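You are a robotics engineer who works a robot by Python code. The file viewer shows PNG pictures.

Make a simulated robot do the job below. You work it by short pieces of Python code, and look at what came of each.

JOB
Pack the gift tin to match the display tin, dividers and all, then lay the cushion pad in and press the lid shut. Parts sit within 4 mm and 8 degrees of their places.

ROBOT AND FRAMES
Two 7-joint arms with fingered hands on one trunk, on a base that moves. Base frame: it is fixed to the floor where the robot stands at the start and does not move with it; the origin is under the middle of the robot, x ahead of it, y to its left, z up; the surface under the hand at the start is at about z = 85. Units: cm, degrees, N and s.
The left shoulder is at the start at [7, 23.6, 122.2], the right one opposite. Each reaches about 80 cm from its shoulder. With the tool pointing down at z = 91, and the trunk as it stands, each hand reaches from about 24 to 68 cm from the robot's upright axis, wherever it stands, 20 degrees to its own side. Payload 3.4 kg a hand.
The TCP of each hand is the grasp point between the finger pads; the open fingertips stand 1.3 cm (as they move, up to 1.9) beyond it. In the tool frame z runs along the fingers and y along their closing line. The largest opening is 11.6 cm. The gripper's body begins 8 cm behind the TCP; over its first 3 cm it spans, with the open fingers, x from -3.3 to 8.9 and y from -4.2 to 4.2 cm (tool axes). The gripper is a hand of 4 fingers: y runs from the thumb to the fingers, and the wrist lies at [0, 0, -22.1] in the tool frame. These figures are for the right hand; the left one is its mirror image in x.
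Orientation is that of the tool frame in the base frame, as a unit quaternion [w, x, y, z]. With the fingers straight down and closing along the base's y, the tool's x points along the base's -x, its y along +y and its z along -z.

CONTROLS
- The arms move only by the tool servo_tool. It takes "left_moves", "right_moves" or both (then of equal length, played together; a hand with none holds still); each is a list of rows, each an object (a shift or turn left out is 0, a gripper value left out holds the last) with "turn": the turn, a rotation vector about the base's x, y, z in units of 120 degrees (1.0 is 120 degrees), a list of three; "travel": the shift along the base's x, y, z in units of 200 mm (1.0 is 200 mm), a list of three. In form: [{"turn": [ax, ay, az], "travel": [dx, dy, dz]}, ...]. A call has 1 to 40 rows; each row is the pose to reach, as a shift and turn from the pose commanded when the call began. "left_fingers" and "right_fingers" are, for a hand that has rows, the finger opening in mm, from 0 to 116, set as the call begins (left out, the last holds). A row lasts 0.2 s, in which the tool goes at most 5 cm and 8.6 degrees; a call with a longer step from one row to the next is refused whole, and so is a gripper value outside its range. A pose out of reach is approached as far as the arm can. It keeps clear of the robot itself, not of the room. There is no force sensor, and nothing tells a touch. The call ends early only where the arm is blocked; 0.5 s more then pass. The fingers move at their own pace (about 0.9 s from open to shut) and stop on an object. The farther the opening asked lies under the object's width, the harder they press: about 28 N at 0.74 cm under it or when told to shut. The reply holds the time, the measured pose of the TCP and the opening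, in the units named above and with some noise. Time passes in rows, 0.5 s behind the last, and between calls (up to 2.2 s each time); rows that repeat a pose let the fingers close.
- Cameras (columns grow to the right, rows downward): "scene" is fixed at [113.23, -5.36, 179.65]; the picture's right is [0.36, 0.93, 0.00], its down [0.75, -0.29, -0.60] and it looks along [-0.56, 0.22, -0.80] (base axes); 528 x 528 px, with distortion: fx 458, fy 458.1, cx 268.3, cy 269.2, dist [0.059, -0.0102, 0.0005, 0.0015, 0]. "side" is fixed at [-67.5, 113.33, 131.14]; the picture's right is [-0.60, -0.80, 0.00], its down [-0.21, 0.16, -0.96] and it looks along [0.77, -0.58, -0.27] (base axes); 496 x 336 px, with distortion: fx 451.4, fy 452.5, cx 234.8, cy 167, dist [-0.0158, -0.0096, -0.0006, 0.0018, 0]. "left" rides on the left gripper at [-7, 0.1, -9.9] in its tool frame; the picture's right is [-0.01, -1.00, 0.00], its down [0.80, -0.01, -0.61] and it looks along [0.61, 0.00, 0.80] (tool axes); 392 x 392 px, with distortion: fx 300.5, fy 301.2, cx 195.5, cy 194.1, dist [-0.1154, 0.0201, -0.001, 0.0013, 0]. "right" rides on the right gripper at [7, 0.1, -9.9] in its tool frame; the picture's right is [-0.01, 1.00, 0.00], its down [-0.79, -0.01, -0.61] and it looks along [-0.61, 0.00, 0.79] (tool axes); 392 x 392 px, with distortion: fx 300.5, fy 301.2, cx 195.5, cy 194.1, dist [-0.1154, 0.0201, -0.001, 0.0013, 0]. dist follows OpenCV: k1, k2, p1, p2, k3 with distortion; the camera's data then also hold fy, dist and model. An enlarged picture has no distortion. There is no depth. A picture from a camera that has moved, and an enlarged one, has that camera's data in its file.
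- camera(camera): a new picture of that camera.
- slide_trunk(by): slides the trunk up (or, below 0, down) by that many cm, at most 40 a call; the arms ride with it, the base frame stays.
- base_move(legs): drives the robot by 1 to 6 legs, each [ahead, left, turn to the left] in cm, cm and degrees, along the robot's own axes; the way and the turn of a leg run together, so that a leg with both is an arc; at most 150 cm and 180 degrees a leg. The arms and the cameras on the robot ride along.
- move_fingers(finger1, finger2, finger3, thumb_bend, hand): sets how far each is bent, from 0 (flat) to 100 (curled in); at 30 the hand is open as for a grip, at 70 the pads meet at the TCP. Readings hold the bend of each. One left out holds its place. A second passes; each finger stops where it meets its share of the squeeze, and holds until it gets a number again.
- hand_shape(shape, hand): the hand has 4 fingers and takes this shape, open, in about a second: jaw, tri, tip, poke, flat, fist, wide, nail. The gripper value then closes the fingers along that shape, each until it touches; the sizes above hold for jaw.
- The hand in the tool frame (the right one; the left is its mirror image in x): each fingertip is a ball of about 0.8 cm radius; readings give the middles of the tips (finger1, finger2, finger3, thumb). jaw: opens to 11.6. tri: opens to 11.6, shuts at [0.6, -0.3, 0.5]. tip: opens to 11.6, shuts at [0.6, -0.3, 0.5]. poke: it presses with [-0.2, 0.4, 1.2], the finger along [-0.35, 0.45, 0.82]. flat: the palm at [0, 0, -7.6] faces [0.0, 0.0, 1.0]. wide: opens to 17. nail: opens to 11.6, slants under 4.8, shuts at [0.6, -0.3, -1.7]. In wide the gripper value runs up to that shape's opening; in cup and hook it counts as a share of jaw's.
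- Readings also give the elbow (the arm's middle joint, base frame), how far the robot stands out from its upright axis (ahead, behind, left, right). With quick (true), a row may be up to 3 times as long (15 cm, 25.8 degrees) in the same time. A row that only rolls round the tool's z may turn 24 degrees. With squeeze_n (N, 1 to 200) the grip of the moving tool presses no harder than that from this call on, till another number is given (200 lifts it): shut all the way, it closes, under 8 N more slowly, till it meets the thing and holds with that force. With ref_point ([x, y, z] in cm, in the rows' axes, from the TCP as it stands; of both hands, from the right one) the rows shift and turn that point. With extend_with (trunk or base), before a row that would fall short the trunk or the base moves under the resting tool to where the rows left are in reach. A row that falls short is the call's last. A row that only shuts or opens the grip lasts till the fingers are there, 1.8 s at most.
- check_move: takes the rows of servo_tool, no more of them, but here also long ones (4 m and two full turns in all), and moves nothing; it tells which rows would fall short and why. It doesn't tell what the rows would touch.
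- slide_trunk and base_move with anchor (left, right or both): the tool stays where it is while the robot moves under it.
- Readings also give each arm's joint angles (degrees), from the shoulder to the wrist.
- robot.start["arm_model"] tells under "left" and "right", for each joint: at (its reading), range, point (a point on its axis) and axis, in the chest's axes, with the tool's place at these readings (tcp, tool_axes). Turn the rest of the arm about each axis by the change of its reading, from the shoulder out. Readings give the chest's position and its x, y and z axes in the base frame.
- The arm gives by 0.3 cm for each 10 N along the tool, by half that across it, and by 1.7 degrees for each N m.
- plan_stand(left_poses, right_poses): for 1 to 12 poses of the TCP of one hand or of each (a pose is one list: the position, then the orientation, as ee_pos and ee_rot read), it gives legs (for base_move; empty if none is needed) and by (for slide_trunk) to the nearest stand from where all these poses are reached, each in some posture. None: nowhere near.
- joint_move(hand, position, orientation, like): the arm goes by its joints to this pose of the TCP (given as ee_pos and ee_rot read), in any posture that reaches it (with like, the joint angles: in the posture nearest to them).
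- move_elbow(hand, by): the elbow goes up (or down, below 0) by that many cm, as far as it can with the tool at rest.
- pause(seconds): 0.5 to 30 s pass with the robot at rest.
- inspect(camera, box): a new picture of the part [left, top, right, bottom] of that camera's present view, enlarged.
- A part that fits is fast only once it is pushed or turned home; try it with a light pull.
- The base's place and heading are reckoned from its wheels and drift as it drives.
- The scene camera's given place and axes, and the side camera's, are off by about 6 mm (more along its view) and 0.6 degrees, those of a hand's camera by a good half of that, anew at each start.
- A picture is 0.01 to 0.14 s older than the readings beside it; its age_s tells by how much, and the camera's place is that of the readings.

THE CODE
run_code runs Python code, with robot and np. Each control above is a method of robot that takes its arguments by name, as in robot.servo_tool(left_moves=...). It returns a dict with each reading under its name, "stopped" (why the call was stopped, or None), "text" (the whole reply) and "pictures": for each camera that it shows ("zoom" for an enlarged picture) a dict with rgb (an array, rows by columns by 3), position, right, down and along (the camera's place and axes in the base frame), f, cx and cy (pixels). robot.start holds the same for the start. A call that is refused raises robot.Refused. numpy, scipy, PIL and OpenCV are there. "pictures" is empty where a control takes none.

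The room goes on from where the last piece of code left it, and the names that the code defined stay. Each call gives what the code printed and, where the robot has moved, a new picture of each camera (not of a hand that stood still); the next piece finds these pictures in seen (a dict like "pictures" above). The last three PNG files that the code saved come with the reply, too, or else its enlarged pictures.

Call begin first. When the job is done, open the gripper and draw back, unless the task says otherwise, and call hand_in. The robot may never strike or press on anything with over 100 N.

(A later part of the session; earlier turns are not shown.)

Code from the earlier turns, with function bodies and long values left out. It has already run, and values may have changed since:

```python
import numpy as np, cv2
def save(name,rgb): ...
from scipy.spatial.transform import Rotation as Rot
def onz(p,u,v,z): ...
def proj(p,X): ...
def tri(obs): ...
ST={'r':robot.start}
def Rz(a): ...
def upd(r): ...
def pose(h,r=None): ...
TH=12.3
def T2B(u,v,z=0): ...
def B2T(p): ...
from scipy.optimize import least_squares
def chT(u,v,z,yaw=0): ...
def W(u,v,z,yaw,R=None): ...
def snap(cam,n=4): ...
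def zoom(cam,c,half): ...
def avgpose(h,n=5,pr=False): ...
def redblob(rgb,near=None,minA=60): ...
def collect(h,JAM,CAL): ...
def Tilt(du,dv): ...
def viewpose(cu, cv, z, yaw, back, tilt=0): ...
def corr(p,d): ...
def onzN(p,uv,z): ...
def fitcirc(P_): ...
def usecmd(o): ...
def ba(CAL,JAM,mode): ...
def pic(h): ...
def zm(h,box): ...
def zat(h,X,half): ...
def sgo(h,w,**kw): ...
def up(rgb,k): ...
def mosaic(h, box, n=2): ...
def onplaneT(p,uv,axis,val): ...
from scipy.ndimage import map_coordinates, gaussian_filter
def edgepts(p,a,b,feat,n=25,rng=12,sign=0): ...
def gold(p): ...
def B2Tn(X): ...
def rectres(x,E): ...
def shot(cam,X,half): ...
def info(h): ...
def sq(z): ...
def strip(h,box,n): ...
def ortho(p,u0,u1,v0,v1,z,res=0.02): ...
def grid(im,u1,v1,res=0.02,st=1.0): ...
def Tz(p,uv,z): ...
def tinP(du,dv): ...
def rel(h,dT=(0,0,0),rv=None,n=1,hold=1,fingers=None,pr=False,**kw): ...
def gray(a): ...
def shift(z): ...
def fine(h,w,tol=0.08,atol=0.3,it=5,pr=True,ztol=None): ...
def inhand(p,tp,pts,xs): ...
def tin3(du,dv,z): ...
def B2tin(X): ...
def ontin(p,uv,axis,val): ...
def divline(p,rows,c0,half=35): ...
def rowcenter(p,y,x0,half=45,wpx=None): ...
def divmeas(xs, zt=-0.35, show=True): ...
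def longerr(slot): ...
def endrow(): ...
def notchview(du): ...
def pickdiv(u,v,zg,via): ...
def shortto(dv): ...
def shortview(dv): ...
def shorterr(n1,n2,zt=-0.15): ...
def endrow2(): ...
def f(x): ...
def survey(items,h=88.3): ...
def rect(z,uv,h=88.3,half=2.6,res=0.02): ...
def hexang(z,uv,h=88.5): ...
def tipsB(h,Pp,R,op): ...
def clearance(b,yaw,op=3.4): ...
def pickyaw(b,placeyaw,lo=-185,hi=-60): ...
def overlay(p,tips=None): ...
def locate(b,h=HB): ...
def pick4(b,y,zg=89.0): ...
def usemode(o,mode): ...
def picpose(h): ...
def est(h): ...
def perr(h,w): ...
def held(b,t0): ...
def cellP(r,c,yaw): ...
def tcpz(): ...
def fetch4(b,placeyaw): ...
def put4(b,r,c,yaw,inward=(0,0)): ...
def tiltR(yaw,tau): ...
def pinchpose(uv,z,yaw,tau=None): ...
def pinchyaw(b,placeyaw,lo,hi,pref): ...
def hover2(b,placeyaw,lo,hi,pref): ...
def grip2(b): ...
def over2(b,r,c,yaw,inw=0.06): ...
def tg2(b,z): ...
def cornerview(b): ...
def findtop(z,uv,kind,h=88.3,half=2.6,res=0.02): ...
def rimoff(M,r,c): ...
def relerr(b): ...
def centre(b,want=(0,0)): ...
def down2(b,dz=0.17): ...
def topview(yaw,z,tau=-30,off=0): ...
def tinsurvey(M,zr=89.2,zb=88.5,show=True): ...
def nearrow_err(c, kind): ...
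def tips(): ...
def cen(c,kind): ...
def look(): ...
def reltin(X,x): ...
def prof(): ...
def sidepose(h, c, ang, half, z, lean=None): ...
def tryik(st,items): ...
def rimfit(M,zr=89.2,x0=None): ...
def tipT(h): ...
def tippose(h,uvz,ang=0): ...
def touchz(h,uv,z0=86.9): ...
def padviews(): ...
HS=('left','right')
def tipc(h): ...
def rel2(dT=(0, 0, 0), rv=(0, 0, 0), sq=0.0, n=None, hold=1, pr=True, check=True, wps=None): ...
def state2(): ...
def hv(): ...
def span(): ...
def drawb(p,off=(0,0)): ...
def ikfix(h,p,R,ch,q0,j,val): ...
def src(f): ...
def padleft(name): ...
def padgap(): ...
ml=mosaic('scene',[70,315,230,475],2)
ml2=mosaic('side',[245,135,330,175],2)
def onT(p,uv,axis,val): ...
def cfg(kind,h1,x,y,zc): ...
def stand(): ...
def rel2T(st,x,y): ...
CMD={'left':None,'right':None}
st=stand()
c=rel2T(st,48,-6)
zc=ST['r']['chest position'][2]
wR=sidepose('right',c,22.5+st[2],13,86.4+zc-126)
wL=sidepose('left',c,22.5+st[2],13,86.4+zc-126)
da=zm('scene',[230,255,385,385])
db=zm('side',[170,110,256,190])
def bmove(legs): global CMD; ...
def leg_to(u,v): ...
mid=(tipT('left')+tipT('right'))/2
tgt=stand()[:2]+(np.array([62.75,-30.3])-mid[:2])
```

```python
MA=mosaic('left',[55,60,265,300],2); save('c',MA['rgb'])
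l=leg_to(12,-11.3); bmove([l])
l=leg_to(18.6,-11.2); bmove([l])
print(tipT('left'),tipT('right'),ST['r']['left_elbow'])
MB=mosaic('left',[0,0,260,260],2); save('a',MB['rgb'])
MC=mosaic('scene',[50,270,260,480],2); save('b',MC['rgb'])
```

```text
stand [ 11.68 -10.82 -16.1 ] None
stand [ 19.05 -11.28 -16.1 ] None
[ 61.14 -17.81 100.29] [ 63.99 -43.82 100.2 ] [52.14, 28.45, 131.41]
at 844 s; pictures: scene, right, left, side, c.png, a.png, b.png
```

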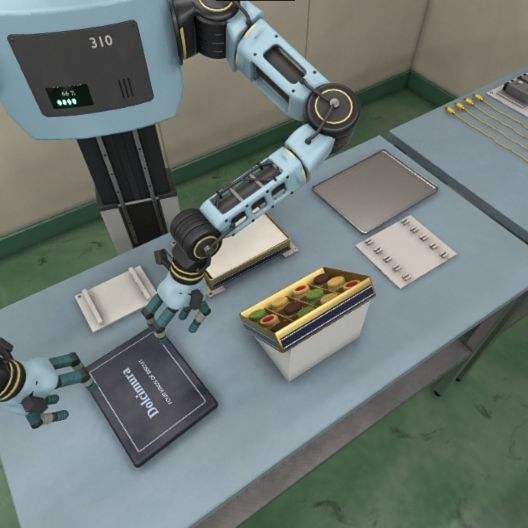

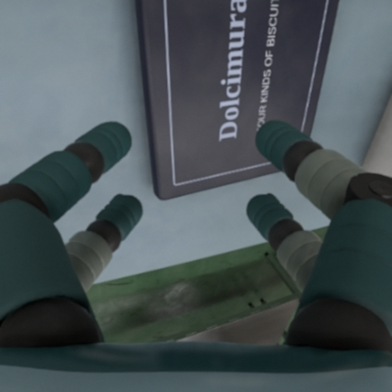

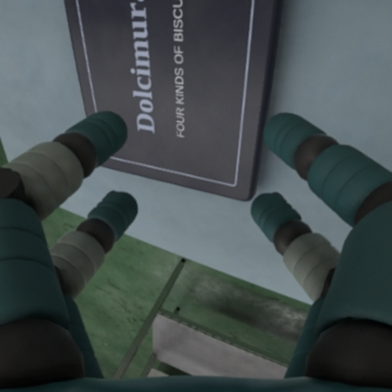

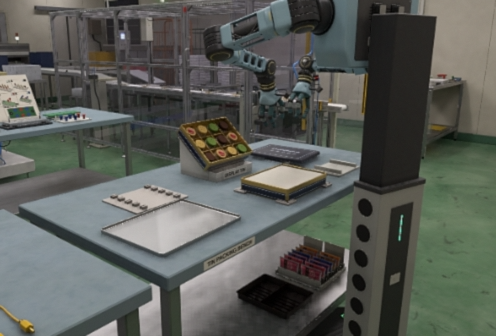

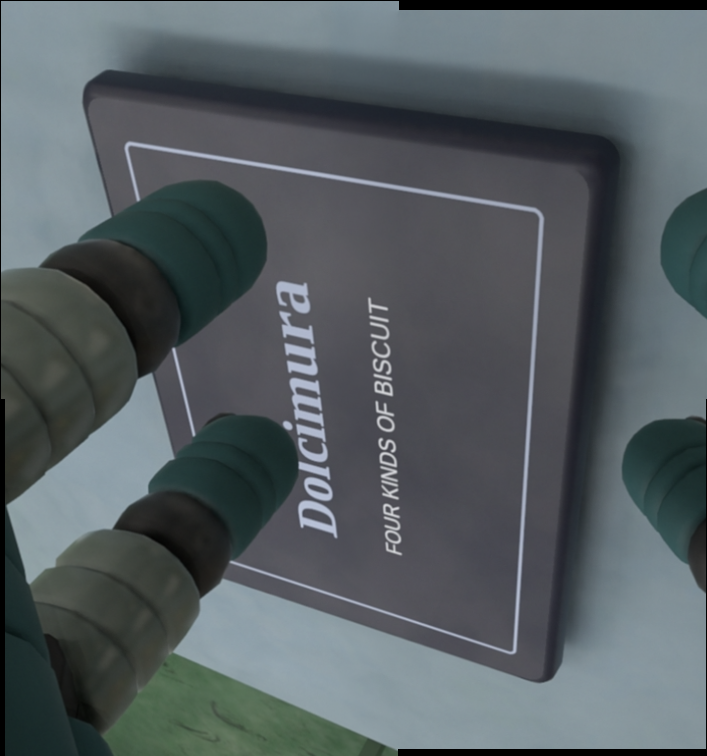

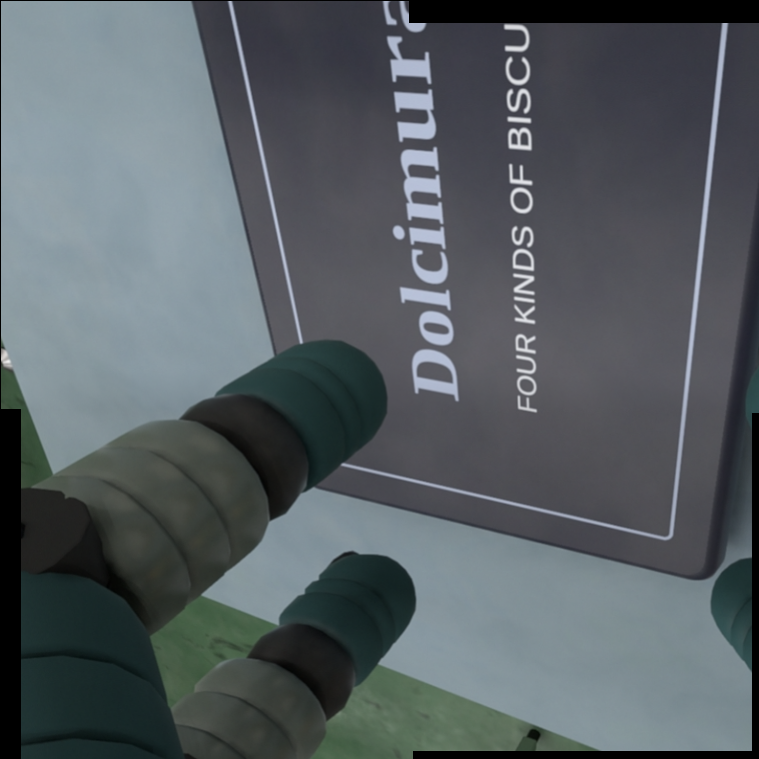

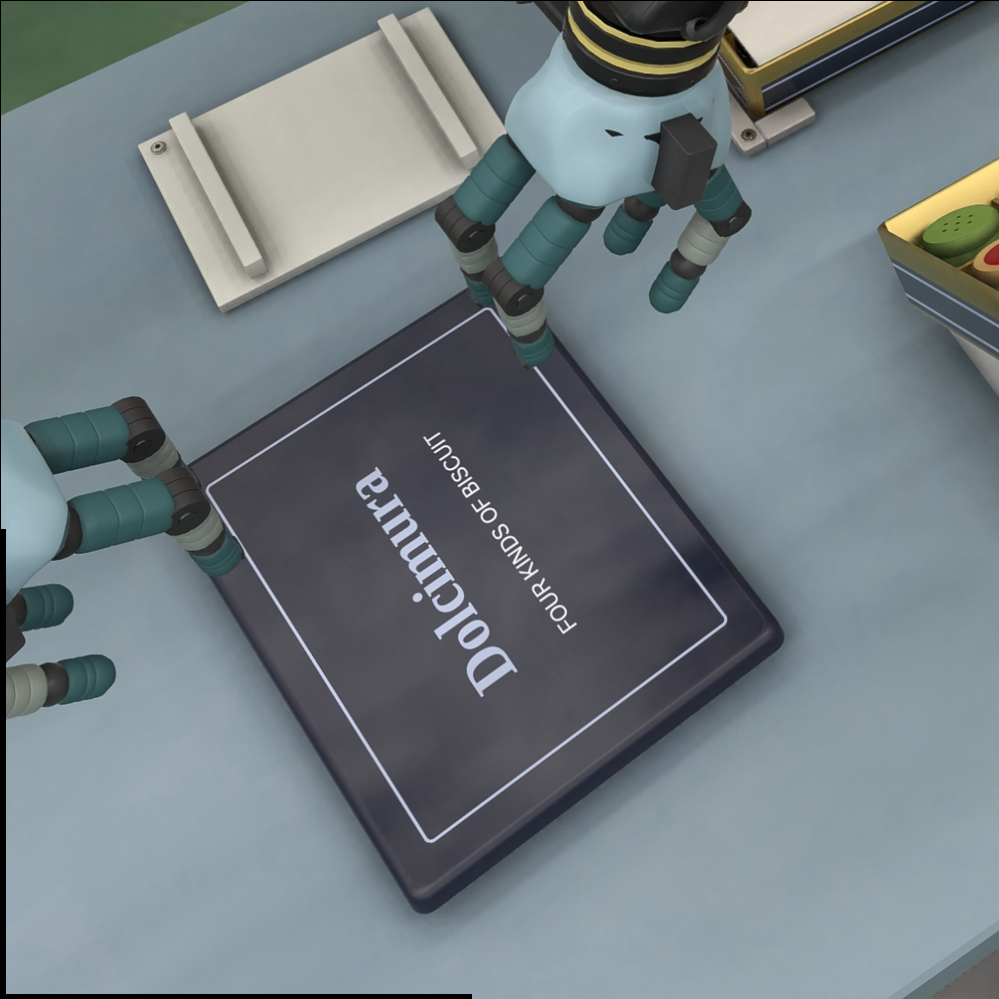

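```python
FR=[21.2,15.4]
def lidR(x): return Rot.from_euler('ZYX',[x[3],x[4],x[5]],degrees=True)
def lid3(x,a,b,c=0): # a along the long axis
    t=np.array(x[:3])+lidR(x).apply([a,b,c]); return T2B(*t)
def ridge(p,A,B_,n=30,rng=14,thr=25):
    a,b=proj(p,[A,B_]); g=p['rgb'].astype(float); f=g.mean(2); t=(b-a)/np.linalg.norm(b-a); nn=np.array([-t[1],t[0]]); s=np.arange(-rng,rng+.01,0.25); out=[]
    H,Wd=f.shape
    for k in np.linspace(0,1,n):
        c=a+(b-a)*k
        if not(rng<c[0]<Wd-rng and rng<c[1]<H-rng): continue
        pr=np.mean([map_coordinates(f,[(c[1]+j*t[1]+s*nn[1]),(c[0]+j*t[0]+s*nn[0])],order=1,mode='nearest') for j in (-2,0,2)],0)
        pr=gaussian_filter(pr,3); i=np.argmax(pr)
        if i<10 or i>len(s)-11: continue
        lo=max(pr[:i].min(),pr[i:].min())
        if pr[i]-lo<thr: continue
        w=np.clip(pr-(lo+pr[i])/2,0,None); w[abs(s-s[i])>6]=0; q=c+nn*(w@s/w.sum())
        col=g[int(round(q[1])),int(round(q[0]))]
        if col[2]<col[1]+2 or col[2]<col[0]+6: continue
        out.append(q)
    return np.array(out).reshape(-1,2)
def frame_obs(p,x,rng=14,thr=25):
    a,b=FR[0]/2,FR[1]/2; O=[]
    for nm,s0,s1 in [('a+',(a,-b+.6),(a,b-.6)),('a-',(-a,-b+.6),(-a,b-.6)),('b+',(-a+.6,b),(a-.6,b)),('b-',(-a+.6,-b),(a-.6,-b))]:
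        pts=ridge(p,lid3(x,*s0),lid3(x,*s1),rng=rng,thr=thr)
        if len(pts): O.append((p,nm,pts))
    return O
def frame_res(x,O,fr):
    R=lidR(x); res=[]
    for p,nm,pts in O:
        sg=1 if nm[1]=='+' else -1
        if nm[0]=='a': P0=lid3(x,sg*fr[0]/2,-3); P1=lid3(x,sg*fr[0]/2,3)
        else: P0=lid3(x,-3,sg*fr[1]/2); P1=lid3(x,3,sg*fr[1]/2)
        a,b=proj(p,[P0,P1]); t=(b-a)/np.linalg.norm(b-a); dist=np.linalg.norm((P0+P1)/2-np.array(p['position']))
        res.append((pts-a)@[-t[1],t[0]]/p['f']*dist)
    return np.concatenate(res)
def framefit(ps,x0,free=(0,1,3),dims=False,rng=(25,10),thr=25,pr=True):
    x=np.array(x0,float); fr=list(FR); free=list(free)
    for rg in rng:
        O=sum([frame_obs(p,x,rg,thr) for p in ps],[])
        def f(y):
            xx=x.copy(); xx[free]=y[:len(free)]; return frame_res(xx,O,y[len(free):] if dims else FR)
        s=least_squares(f,np.r_[x[free],fr if dims else []],loss='soft_l1',f_scale=0.02); x[free]=s.x[:len(free)]
        if dims: fr=s.x[len(free):]
    if pr: print('lid',x.round(2),np.round(fr,2),'res',np.median(abs(s.fun)).round(3),[(nm,len(q)) for _,nm,q in O])
    return x
x0=[62.75,-30.3,87.45,5.5,0,0]
framefit([ml],x0,dims=True)
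framefit([ml,ml2],x0,free=(0,1,2,3,4,5),dims=True,rng=(14,8),thr=15)
framefit([MA],x0,dims=True)
framefit([MA,MB],x0,free=(0,1,2,3),dims=True)
framefit([MB],x0)
```

```text
lid [ 62.72 -30.35  87.45   6.3    0.     0.  ] [21.07 15.44] res 0.002 [('a+', 30), ('a-', 30), ('b+', 30), ('b-', 30)]
lid [ 62.74 -30.34  87.48   6.31  -0.05  -0.49] [21.06 15.44] res 0.014 [('a+', 30), ('a-', 30), ('b+', 30), ('b-', 30), ('a+', 30), ('a-', 29), ('b+', 30)]
lid [ 62.41 -29.68  87.45   6.6    0.     0.  ] [20.75 15.28] res 0.002 [('a+', 30), ('a-', 30), ('b+', 30), ('b-', 10)]
lid [ 62.46 -29.84  87.41   6.5    0.     0.  ] [20.78 15.53] res 0.011 [('a+', 30), ('a-', 30), ('b+', 30), ('b-', 10), ('a+', 29), ('b+', 20), ('b-', 15)]
lid [ 62.22 -29.95  87.45   6.45   0.     0.  ] [21.2 15.4] res 0.015 [('a+', 29), ('b+', 19), ('b-', 15)]
at 844 s; pictures: none, as the robot has not moved
```

```python
FR=[21.07,15.44]
r=upd(robot.slide_trunk(by=-10)); CMD={'left':None,'right':None}
print(tipT('left'),tipT('right'),r['chest position'])
MB=mosaic('left',[0,0,280,300],2); save('a',MB['rgb'])
xl=framefit([MB],[62.35,-29.85,87.45,6.45,0,0],rng=(25,12))
MR=mosaic('right',[110,0,392,300],2); save('b',MR['rgb'])
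xr=framefit([MR],[62.35,-29.85,87.45,6.45,0,0],rng=(30,12))
```

```text
[ 61.29 -17.88  90.28] [ 64.1  -43.83  90.32] [21.01, -7.24, 129.65]
lid [ 62.29 -29.93  87.45   6.59   0.     0.  ] [21.07 15.44] res 0.004 [('a+', 20), ('b+', 18), ('b-', 6)]
lid [ 62.62 -29.95  87.45   5.85   0.     0.  ] [21.07 15.44] res 0.006 [('a+', 14), ('b+', 6), ('b-', 20)]
at 846 s; pictures: scene, right, left, side, a.png, b.png
```

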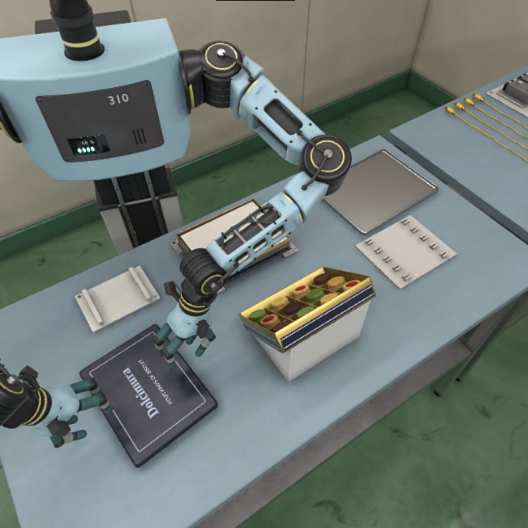

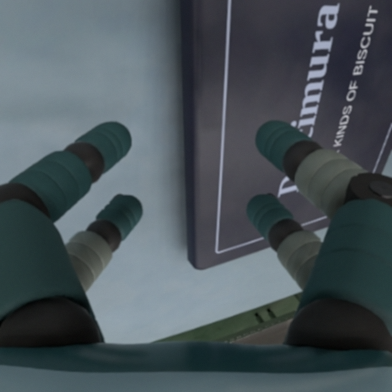

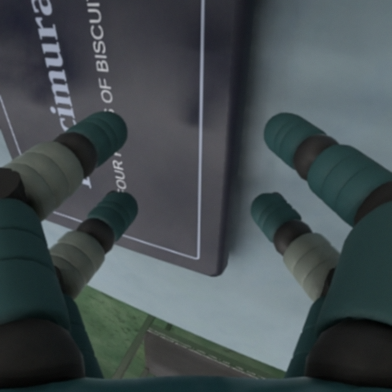

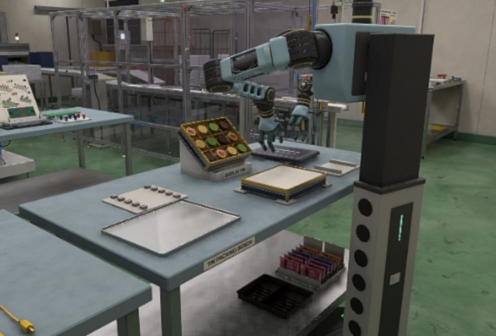

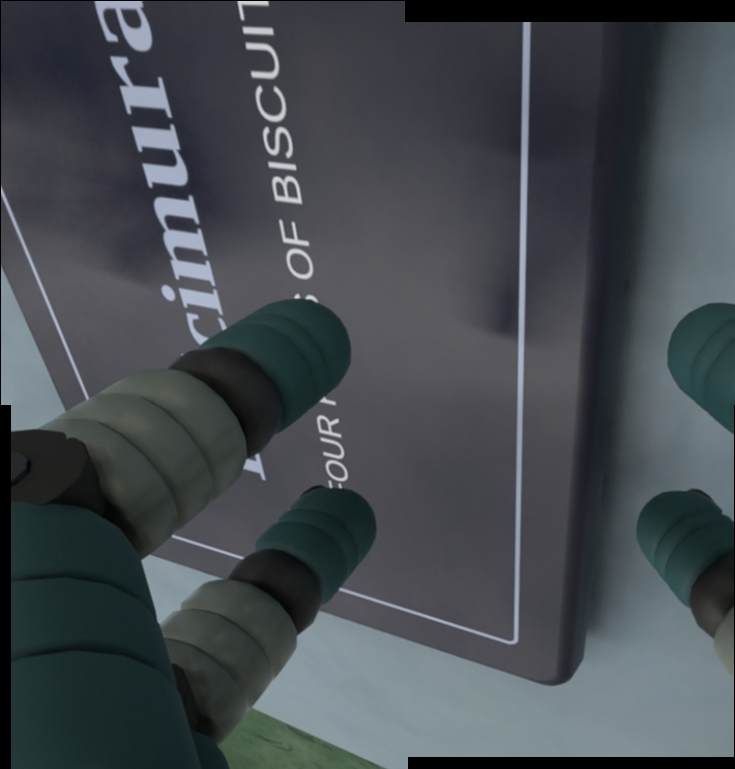

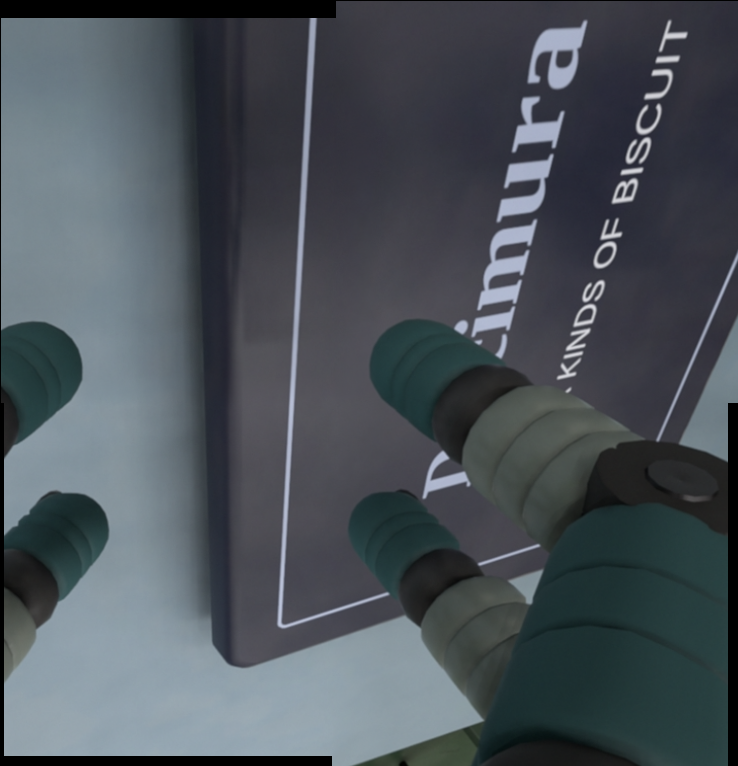

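```python
def inlid(x,X): return lidR(x).inv().apply(B2T(X)-np.array(x[:3]))
for uv in [(638,40),(612,330),(587,620)]: print('low edge L',inlid(xl,onz(MB,*uv,86.1)).round(2))
for uv in [(194,40),(203,330),(212,640)]: print('low edge R',inlid(xr,onz(MR,*uv,86.1)).round(2))
LC=np.array([62.42,-29.93]); LA=6.4
upd(robot.slide_trunk(by=-2)); CMD={'left':None,'right':None}
for h in HS: sgo(h,[sidepose(h,LC,LA,11.5,87.6)],hold=2,step=1.0)
for h in HS: sgo(h,[sidepose(h,LC,LA,11.3,86.45)],hold=2,step=0.5)
for h in HS: fine(h,sidepose(h,LC,LA,11.3,86.42),tol=0.12,ztol=0.08,it=3)
state2()
save('a',np.hstack([zm('right',[60,90,220,270])['rgb'],zm('left',[180,90,340,270])['rgb']]))
save('b',mosaic('side',[245,125,335,180],2)['rgb'])
save('c',mosaic('scene',[50,290,260,480],2)['rgb'])
```

```text
low edge L [-5.32  9.39 -1.35]
low edge L [ 0.29  9.45 -1.35]
low edge L [10.    9.58 -1.35]
low edge R [-5.68 -9.58 -1.35]
low edge R [ 0.34 -9.57 -1.35]
low edge R [11.77 -9.57 -1.35]
left T [ 61.48 -21.29  89.42] err [ 0.03  0.   -0.07] [ 0.09  0.37 -0.01] open 4.98 J [69, 35, -97, 104, 66, -54, 6]
right T [ 63.23 -38.68  89.39] err [-0.13 -0.13 -0.1 ] [-0.24 -0.14 -0.07] open 4.99 J [47, 30, -53, 74, -107, 86, 98]
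left T [ 61.58 -21.48  88.36] err [0.1  0.02 0.02] [ 0.09  0.37 -0.01] open 4.98 J [68, 34, -98, 102, 65, -53, 6]
right T [ 63.36 -38.47  88.33] err [ 0.01 -0.09 -0.01] [-0.12 -0.24 -0.1 ] open 4.99 J [46, 29, -53, 72, -107, 85, 97]
fine 0 [-0.07  0.06 -0.06] [ 0.14  0.23 -0.04]
fine 0 [-0.01 -0.09  0.02] [-0.16 -0.21 -0.1 ]
L [ 61.25 -18.71  86.49] R [ 63.67 -41.26  86.45] span 22.68 cmd 22.6 open 4.98 4.99 outer y [[-3.32, -3.25], [-3.25, -3.28]]
at 851 s; pictures: scene, right, left, side, a.png, b.png, c.png
```

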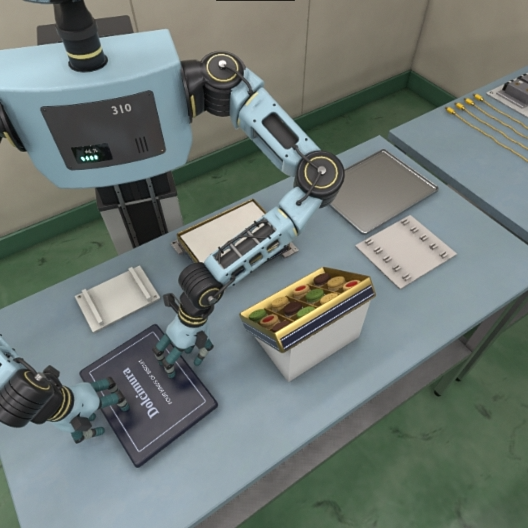

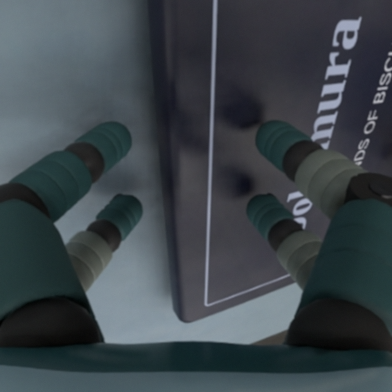

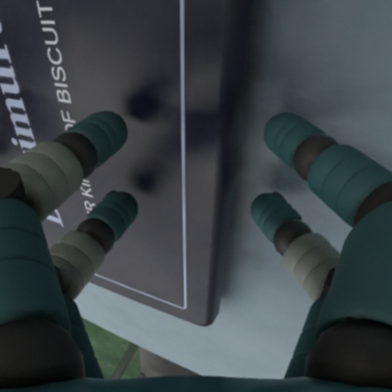

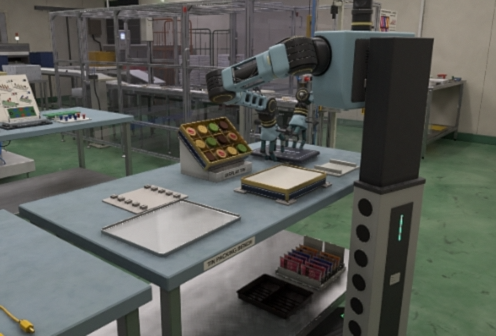

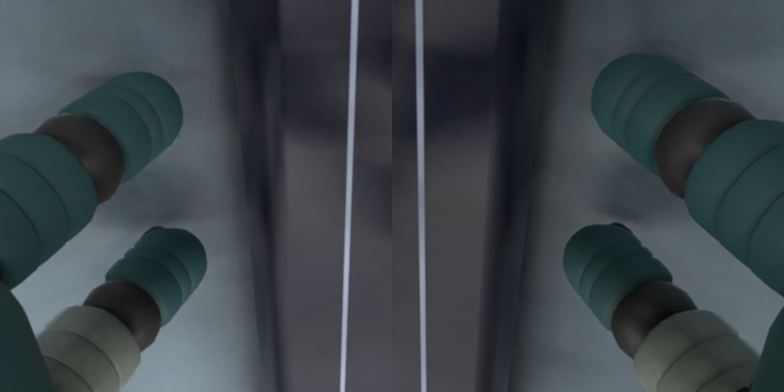

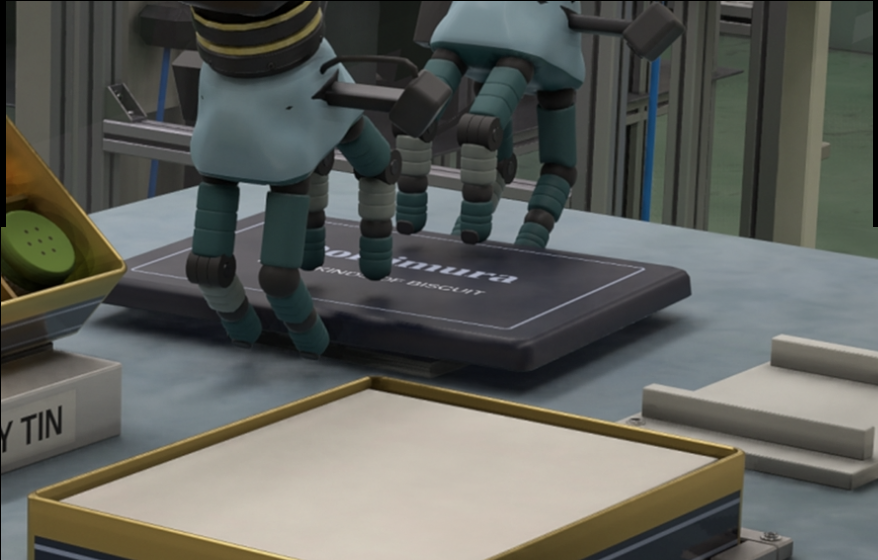

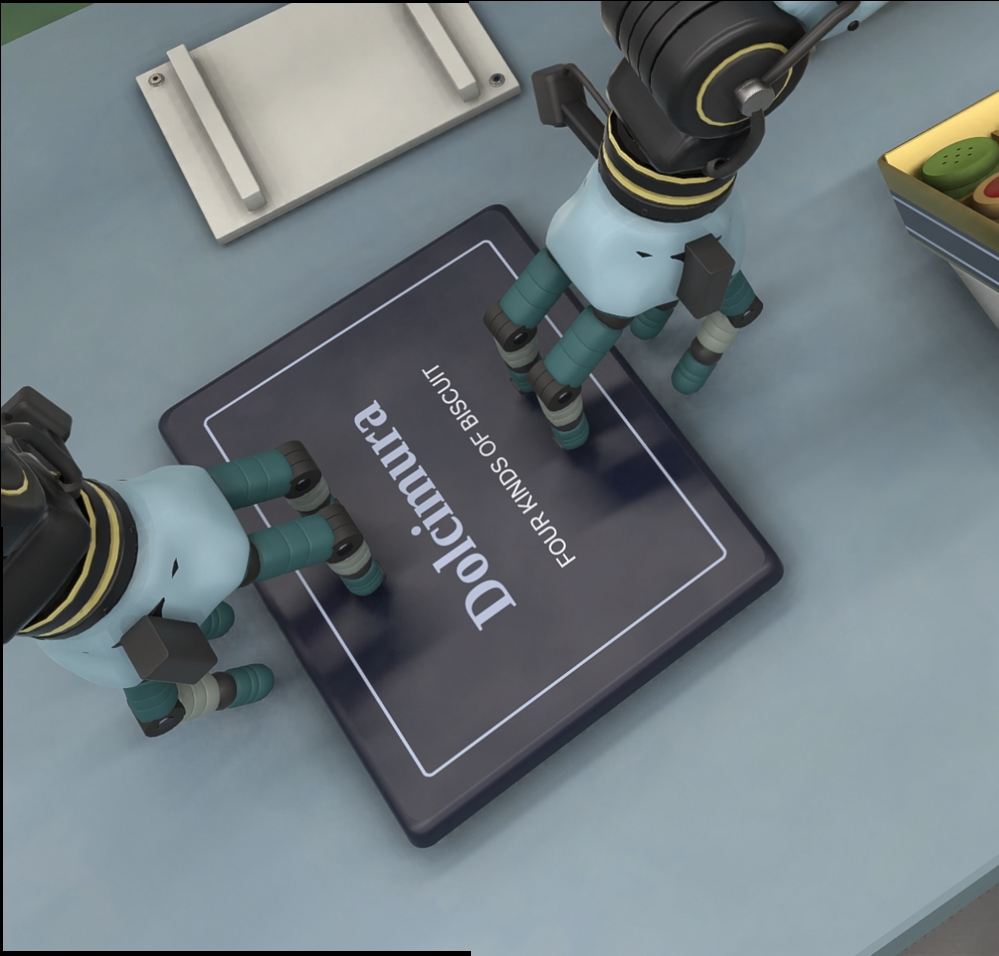

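```python
def hv2(): return np.hstack([zm('right',[60,90,220,270])['rgb'],zm('left',[180,90,340,270])['rgb']])
rel2(sq=0.8,n=4,hold=2); a=hv2()
rel2(sq=0.25,n=2,hold=2); b=hv2()
save('a',np.vstack([a,b]))
print(ST['r']['left_fingertips'],ST['r']['right_fingertips'])
save('b',up(zm('side',[262,145,305,172])['rgb'],2))
```

```text
L [ 61.35 -19.48  86.53] R [ 63.4  -40.35  86.4 ] span 20.97 cmd 21.0 open 4.98 4.99 outer y [[-3.32, -3.25], [-3.25, -3.28]]
L [ 61.17 -19.69  86.5 ] R [ 63.47 -40.22  86.34] span 20.66 cmd 20.5 open 4.99 5.01 outer y [[-3.32, -3.25], [-3.25, -3.28]]
[[-1.88, 3.33, 0.54], [1.9, 3.25, 0.51], [1.94, -3.32, 0.47], [-1.91, -3.25, 0.54]] [[1.93, 3.28, 0.35], [-1.93, 3.33, 0.42], [-1.94, -3.25, 0.47], [1.85, -3.28, 0.35]]
at 853 s; pictures: scene, right, left, side, a.png, b.png
```

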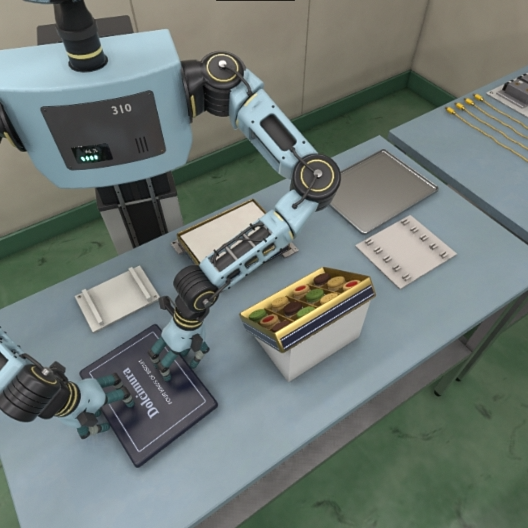

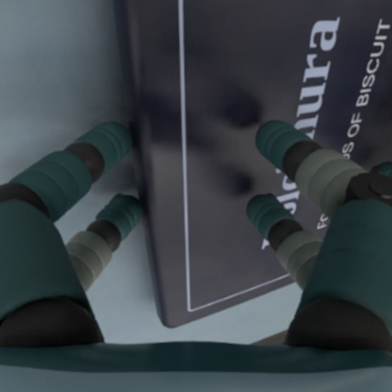

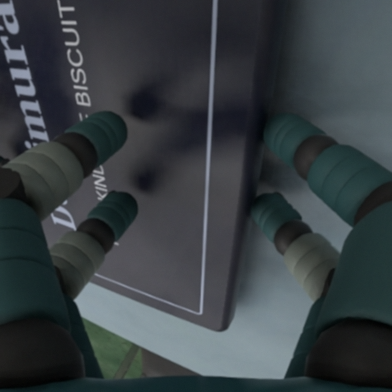

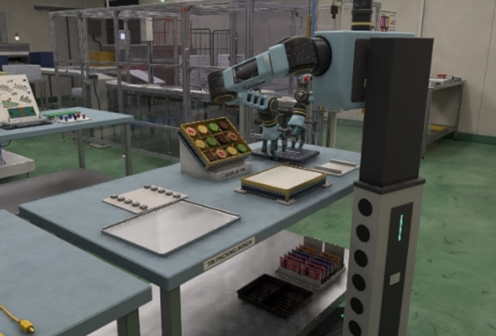

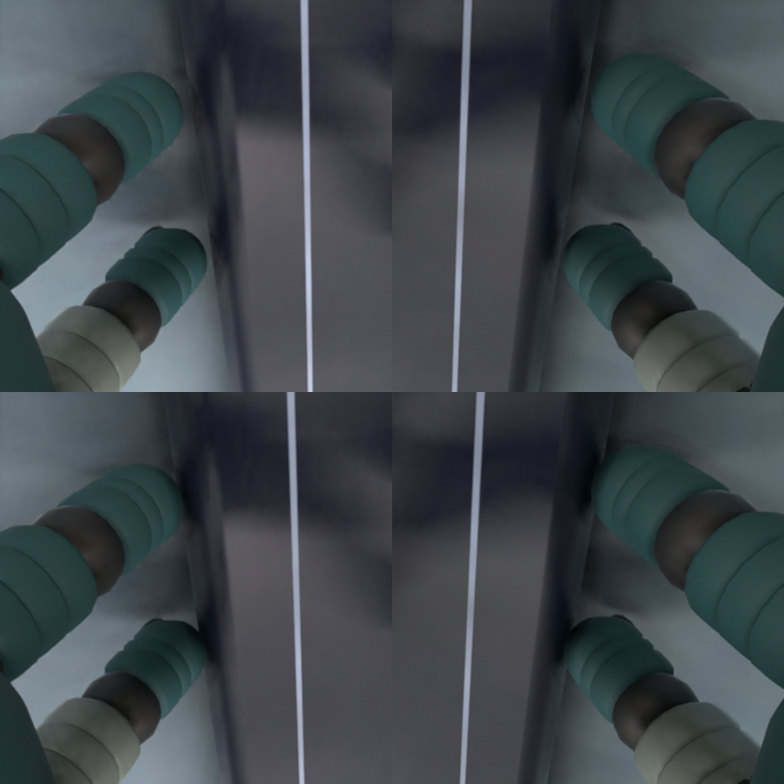

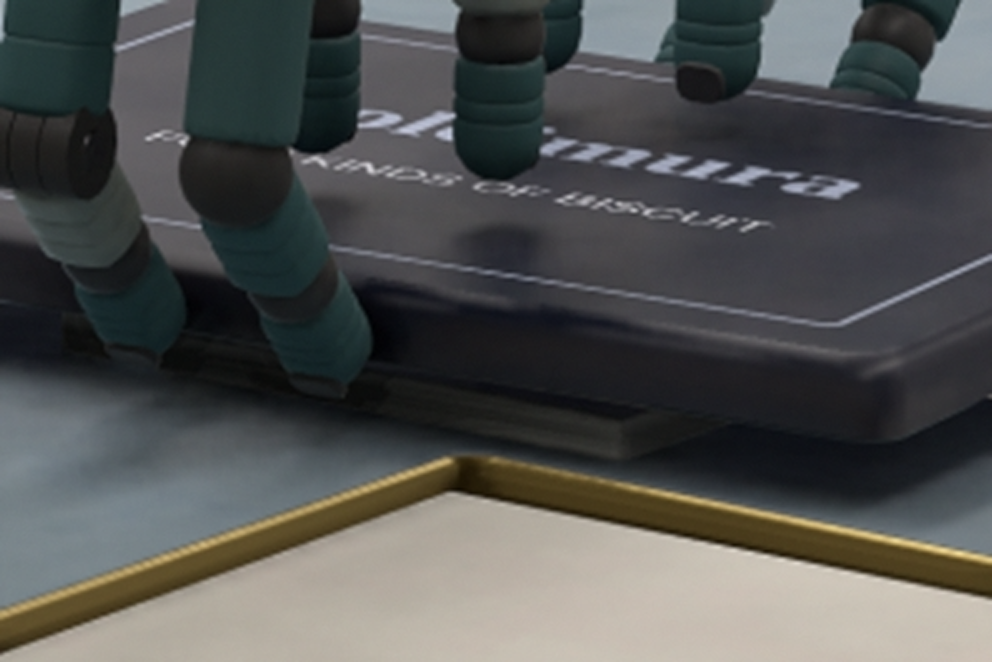

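```python
rel2(sq=0.25,n=2,hold=2); a=hv2(); print(ST['r']['left_fingertips'][2:],ST['r']['right_fingertips'][2:])
rel2(sq=0.2,n=2,hold=2); b=hv2(); print(ST['r']['left_fingertips'][2:],ST['r']['right_fingertips'][2:])
save('a',np.vstack([a,b]))
def lidscene(x,box,sbox=None,free=(0,1,3),rng=(25,10)):
    M=mosaic('scene',box,2); ps=[M]
    if sbox is not None: ps.append(mosaic('side',sbox,2))
    return framefit(ps,x,free=free,rng=rng,thr=15),ps
xs,ps=lidscene([62.73,-30.35,87.45,6.3,0,0],[70,315,230,475],free=(0,1,2,3,4,5))
save('b',up(zm('side',[262,145,305,172])['rgb'],2))
```

```text
L [ 61.15 -19.9   86.35] R [ 63.44 -39.95  86.41] span 20.19 cmd 20.0 open 5.1 5.11 outer y [[-3.4, -3.34], [-3.39, -3.41]]
[[1.91, -3.4, 0.49], [-1.97, -3.34, 0.48]] [[-1.81, -3.39, 0.54], [1.8, -3.41, 0.45]]
L [ 61.17 -19.91  86.47] R [ 63.44 -39.92  86.42] span 20.14 cmd 19.6 open 4.58 5.13 outer y [[-3.32, -3.34], [-3.57, -3.39]]
[[1.83, -3.32, 0.4], [-1.97, -3.34, 0.48]] [[-1.91, -3.57, 0.46], [1.98, -3.39, 0.36]]
lid [ 62.69 -30.4   87.46   6.17   0.13   0.48] [21.07 15.44] res 0.0 [('a+', 30), ('a-', 30), ('b+', 24), ('b-', 21)]
at 856 s; pictures: scene, left, side, a.png, b.png
```

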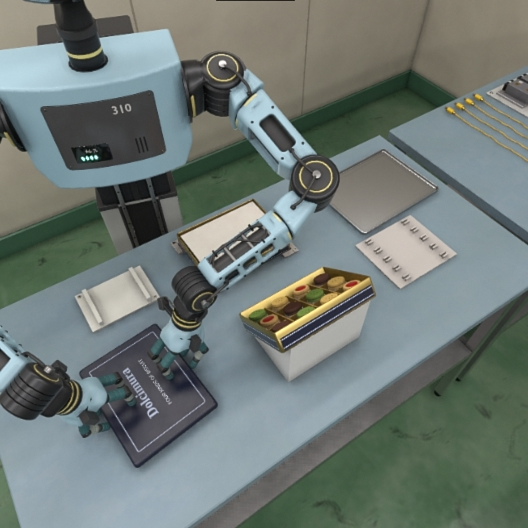

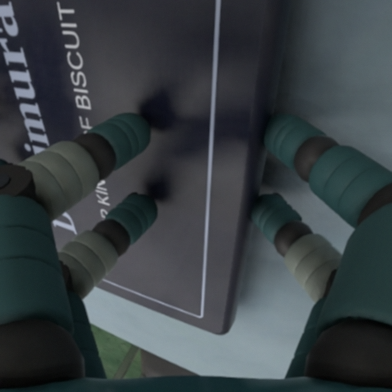

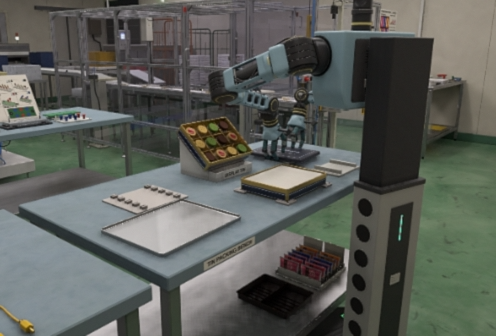

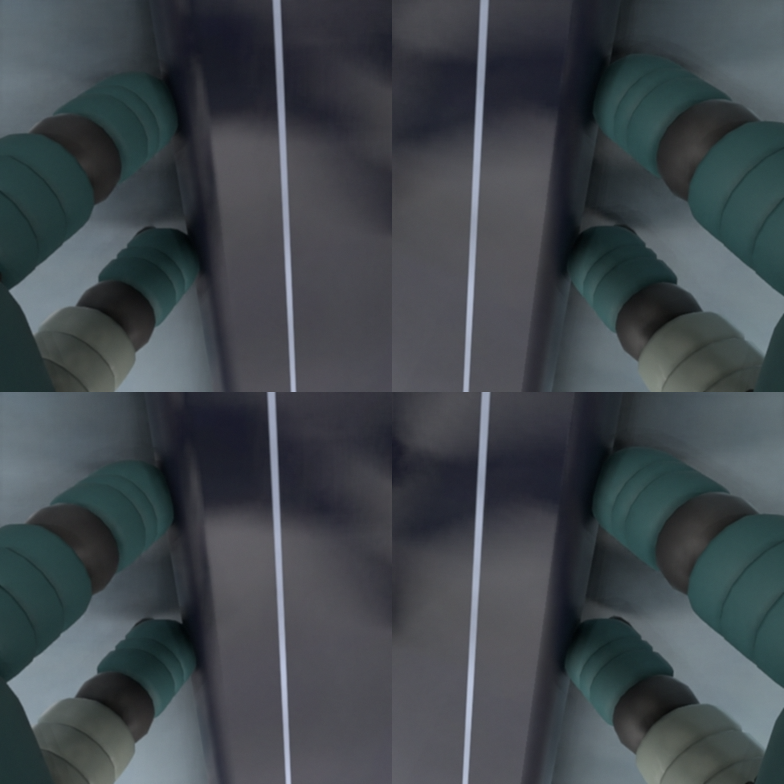

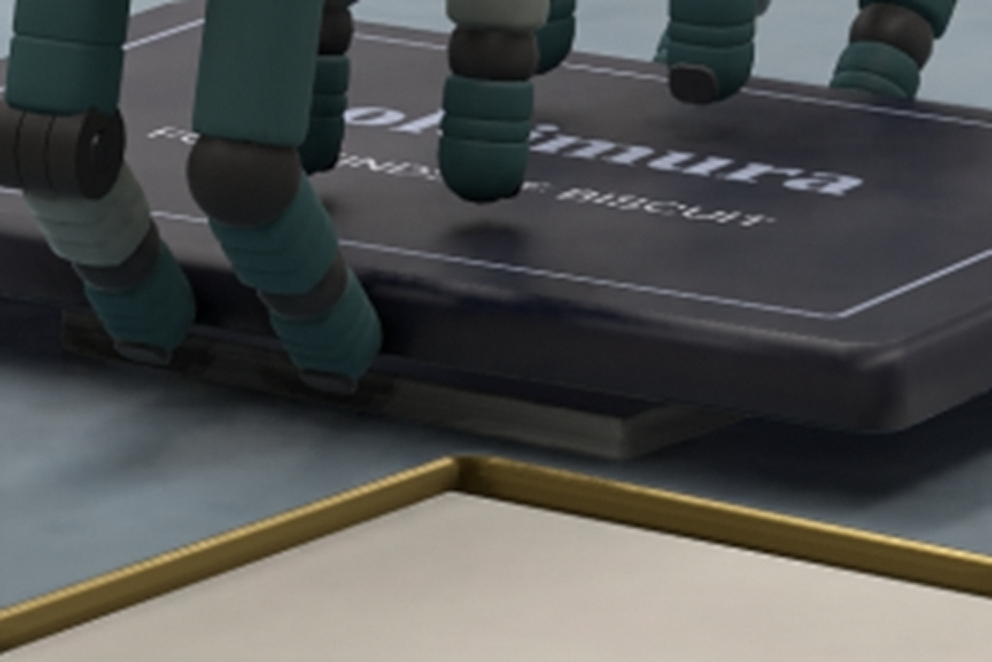

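```python
for i in range(3):
    r=upd(robot.pause(seconds=1.0)); state2(); print(r['left_bend'],r['left_fingertips'],r['right_bend'],r['right_fingertips'])
```

```text
L [ 61.11 -19.95  86.47] R [ 63.41 -39.93  86.39] span 20.12 cmd 19.6 open 5.08 4.94 outer y [[-3.55, -3.48], [-3.31, -3.34]]
[56.0, 56.0, 51.0, 51.0] [[-1.88, 2.88, 0.43], [1.9, 2.86, 0.44], [1.92, -3.55, 0.55], [-1.91, -3.48, 0.45]] [53.0, 53.0, 53.0, 53.0] [[1.93, 3.28, 0.35], [-1.93, 3.33, 0.42], [-1.88, -3.31, 0.47], [1.97, -3.34, 0.51]]
L [ 61.11 -19.94  86.48] R [ 63.43 -39.93  86.4 ] span 20.12 cmd 19.6 open 5.08 4.93 outer y [[-3.6, -3.53], [-3.31, -3.24]]
[55.0, 55.0, 51.0, 51.0] [[-1.88, 2.88, 0.43], [1.9, 2.86, 0.44], [1.91, -3.6, 0.5], [-1.96, -3.53, 0.51]] [53.0, 53.0, 53.0, 53.0] [[1.93, 3.28, 0.35], [-1.93, 3.33, 0.42], [-1.88, -3.31, 0.47], [1.98, -3.24, 0.52]]
L [ 61.11 -19.95  86.48] R [ 63.42 -39.91  86.38] span 20.1 cmd 19.6 open 5.0 5.03 outer y [[-3.49, -3.53], [-3.27, -3.29]]
[56.0, 56.0, 51.0, 51.0] [[-1.88, 2.88, 0.43], [1.9, 2.86, 0.44], [1.9, -3.49, 0.56], [-1.96, -3.53, 0.51]] [53.0, 53.0, 53.0, 52.0] [[1.93, 3.28, 0.35], [-1.93, 3.33, 0.42], [-1.85, -3.27, 0.41], [1.77, -3.29, 0.39]]
at 859 s; pictures: scene, left, side
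```

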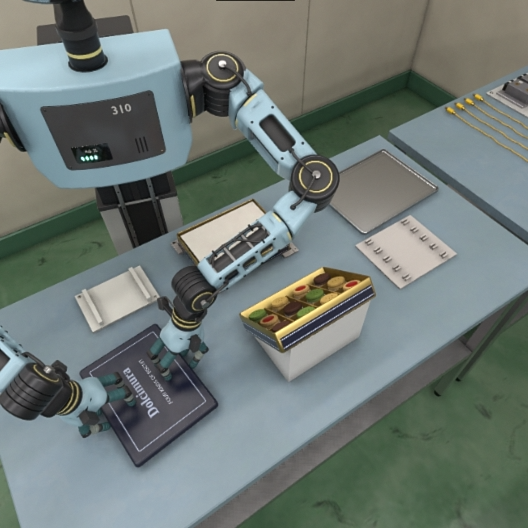

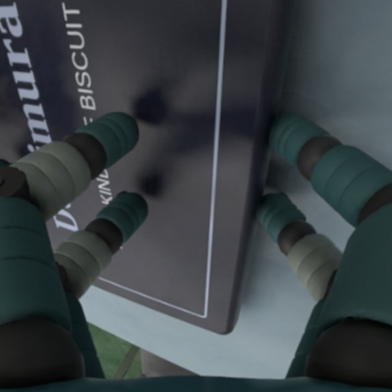

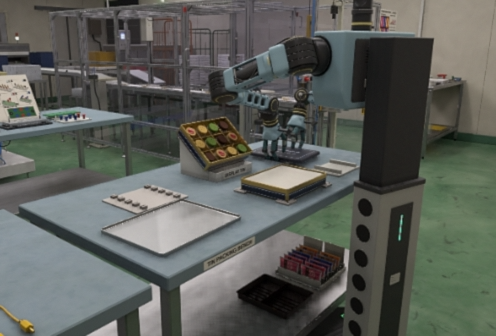

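```python
def tslide(by):
    z0=ST['r']['chest position'][2]; r=upd(robot.slide_trunk(by=by)); dz=r['chest position'][2]-z0
    for h in HS:
        if CMD[h] is not None: CMD[h]=(CMD[h][0]+[0,0,dz],CMD[h][1])
    if r.get('stopped'): print(r['text'])
    print('dz',round(dz,2)); state2(); return r
H0=[zm('left',[150,0,300,350]),zm('right',[100,0,250,350])]
tslide(1.0)
xs[2]+=1
xs,ps=lidscene(xs,[66,312,230,475],free=(0,1,2,3,4,5))
save('b',up(zm('side',[252,140,325,172])['rgb'],2)); save('a',hv2())
```

```text
dz 0.73
L [ 61.2  -19.79  87.4 ] R [ 63.43 -39.82  87.35] span 20.16 cmd 19.6 open 4.89 4.94 outer y [[-3.49, -3.39], [-3.32, -3.31]]
lid [ 62.7  -30.28  88.35   6.32   0.7    0.03] [21.07 15.44] res 0.001 [('a+', 30), ('a-', 30), ('b+', 24), ('b-', 21)]
at 860 s; pictures: scene, right, left, side, b.png, a.png
```

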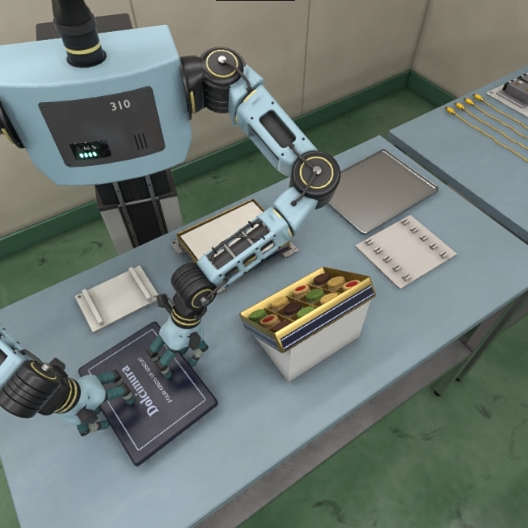

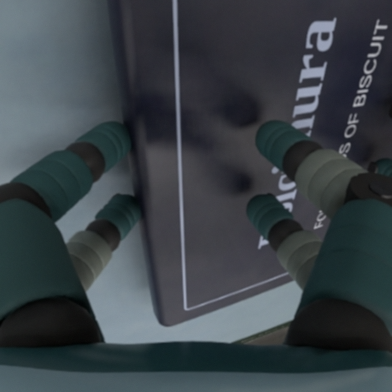

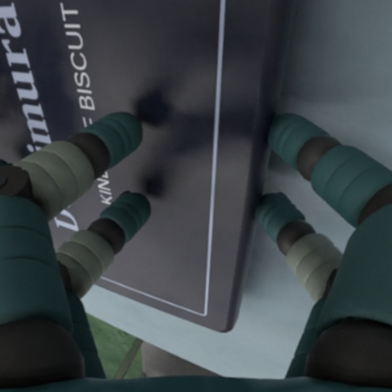

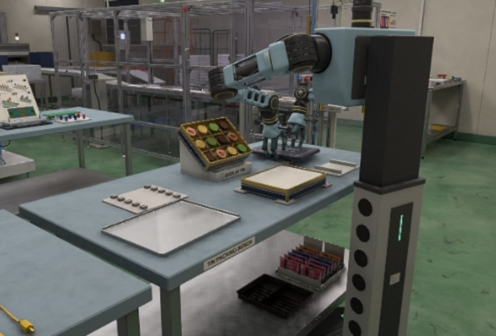

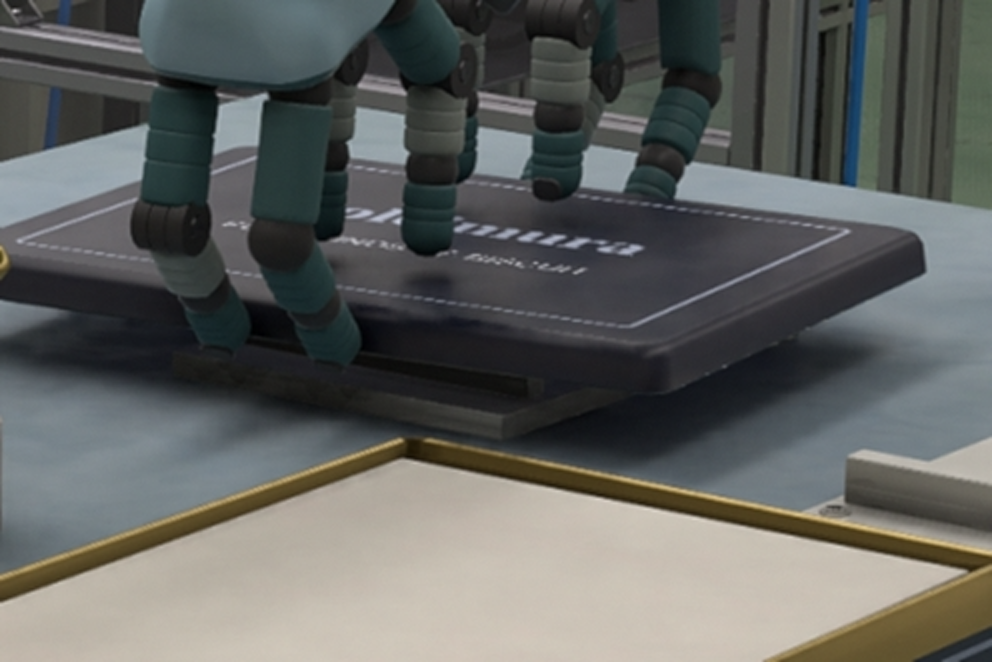

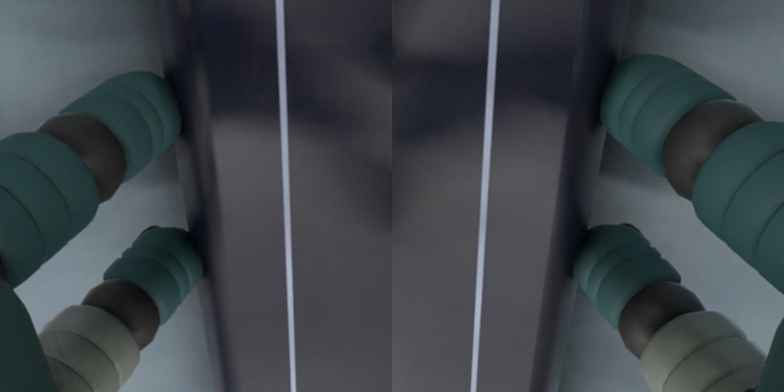

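```python
def chk(x,box=[66,305,235,475]):
    x,ps=lidscene(x,box,free=(0,1,2,3,4,5)); return x
upd(robot.pause(seconds=4)); xs=chk(xs); state2()
def bmove2(legs):
    s0=np.array(ST['r']['robot x, y, heading']); r=upd(robot.base_move(legs=legs)); s1=np.array(r['robot x, y, heading'])
    D=Rz(s1[2]-s0[2])
    for h in HS:
        p,R=CMD[h]; CMD[h]=(np.r_[s1[:2],0]+D.apply(p-np.r_[s0[:2],0]),D*R)
    print('stand',stand().round(2),r.get('stopped'),'t',r['t'])
    if r.get('stopped'): print(r['text'])
    state2(); return r
tslide(0.7); xs[2]+=0.7
bmove2([[-1.0,0,0]]); xs[0]-=0.96; xs[1]+=0.28; xs=chk(xs)
rel2(dT=(0,0,0.3),n=2,hold=2); xs[2]+=0.3; xs=chk(xs)
save('a',hv2())
```

```text
lid [ 62.66 -30.21  88.34   6.26   0.05  -0.19] [21.07 15.44] res 0.0 [('a+', 30), ('a-', 30), ('b+', 23), ('b-', 21)]
L [ 61.19 -19.8   87.41] R [ 63.41 -39.8   87.36] span 20.13 cmd 19.6 open 5.0 4.92 outer y [[-3.49, -3.45], [-3.32, -3.33]]
dz 0.88
L [ 61.09 -19.9   88.02] R [ 63.42 -39.73  88.16] span 19.97 cmd 19.6 open 5.15 5.01 outer y [[-3.6, -3.45], [-3.32, -3.32]]
stand [ 17.86 -11.12 -16.3 ] None t 866.7
L [ 60.15 -19.65  87.95] R [ 62.46 -39.7   88.01] span 20.18 cmd 19.6 open 4.56 5.01 outer y [[-3.32, -3.36], [-3.32, -3.34]]
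lid [ 61.74 -30.06  89.04   6.59   0.34   0.16] [21.07 15.44] res 0.0 [('a+', 30), ('a-', 30), ('b+', 23), ('b-', 20)]
L [ 60.28 -19.49  88.39] R [ 62.41 -39.59  88.46] span 20.21 cmd 19.6 open 4.6 4.97 outer y [[-3.32, -3.3], [-3.32, -3.32]]
lid [ 61.63 -30.06  89.36   6.1    0.32   0.03] [21.07 15.44] res 0.0 [('a+', 30), ('a-', 30), ('b+', 23), ('b-', 20)]
at 868 s; pictures: scene, right, left, side, a.png
```

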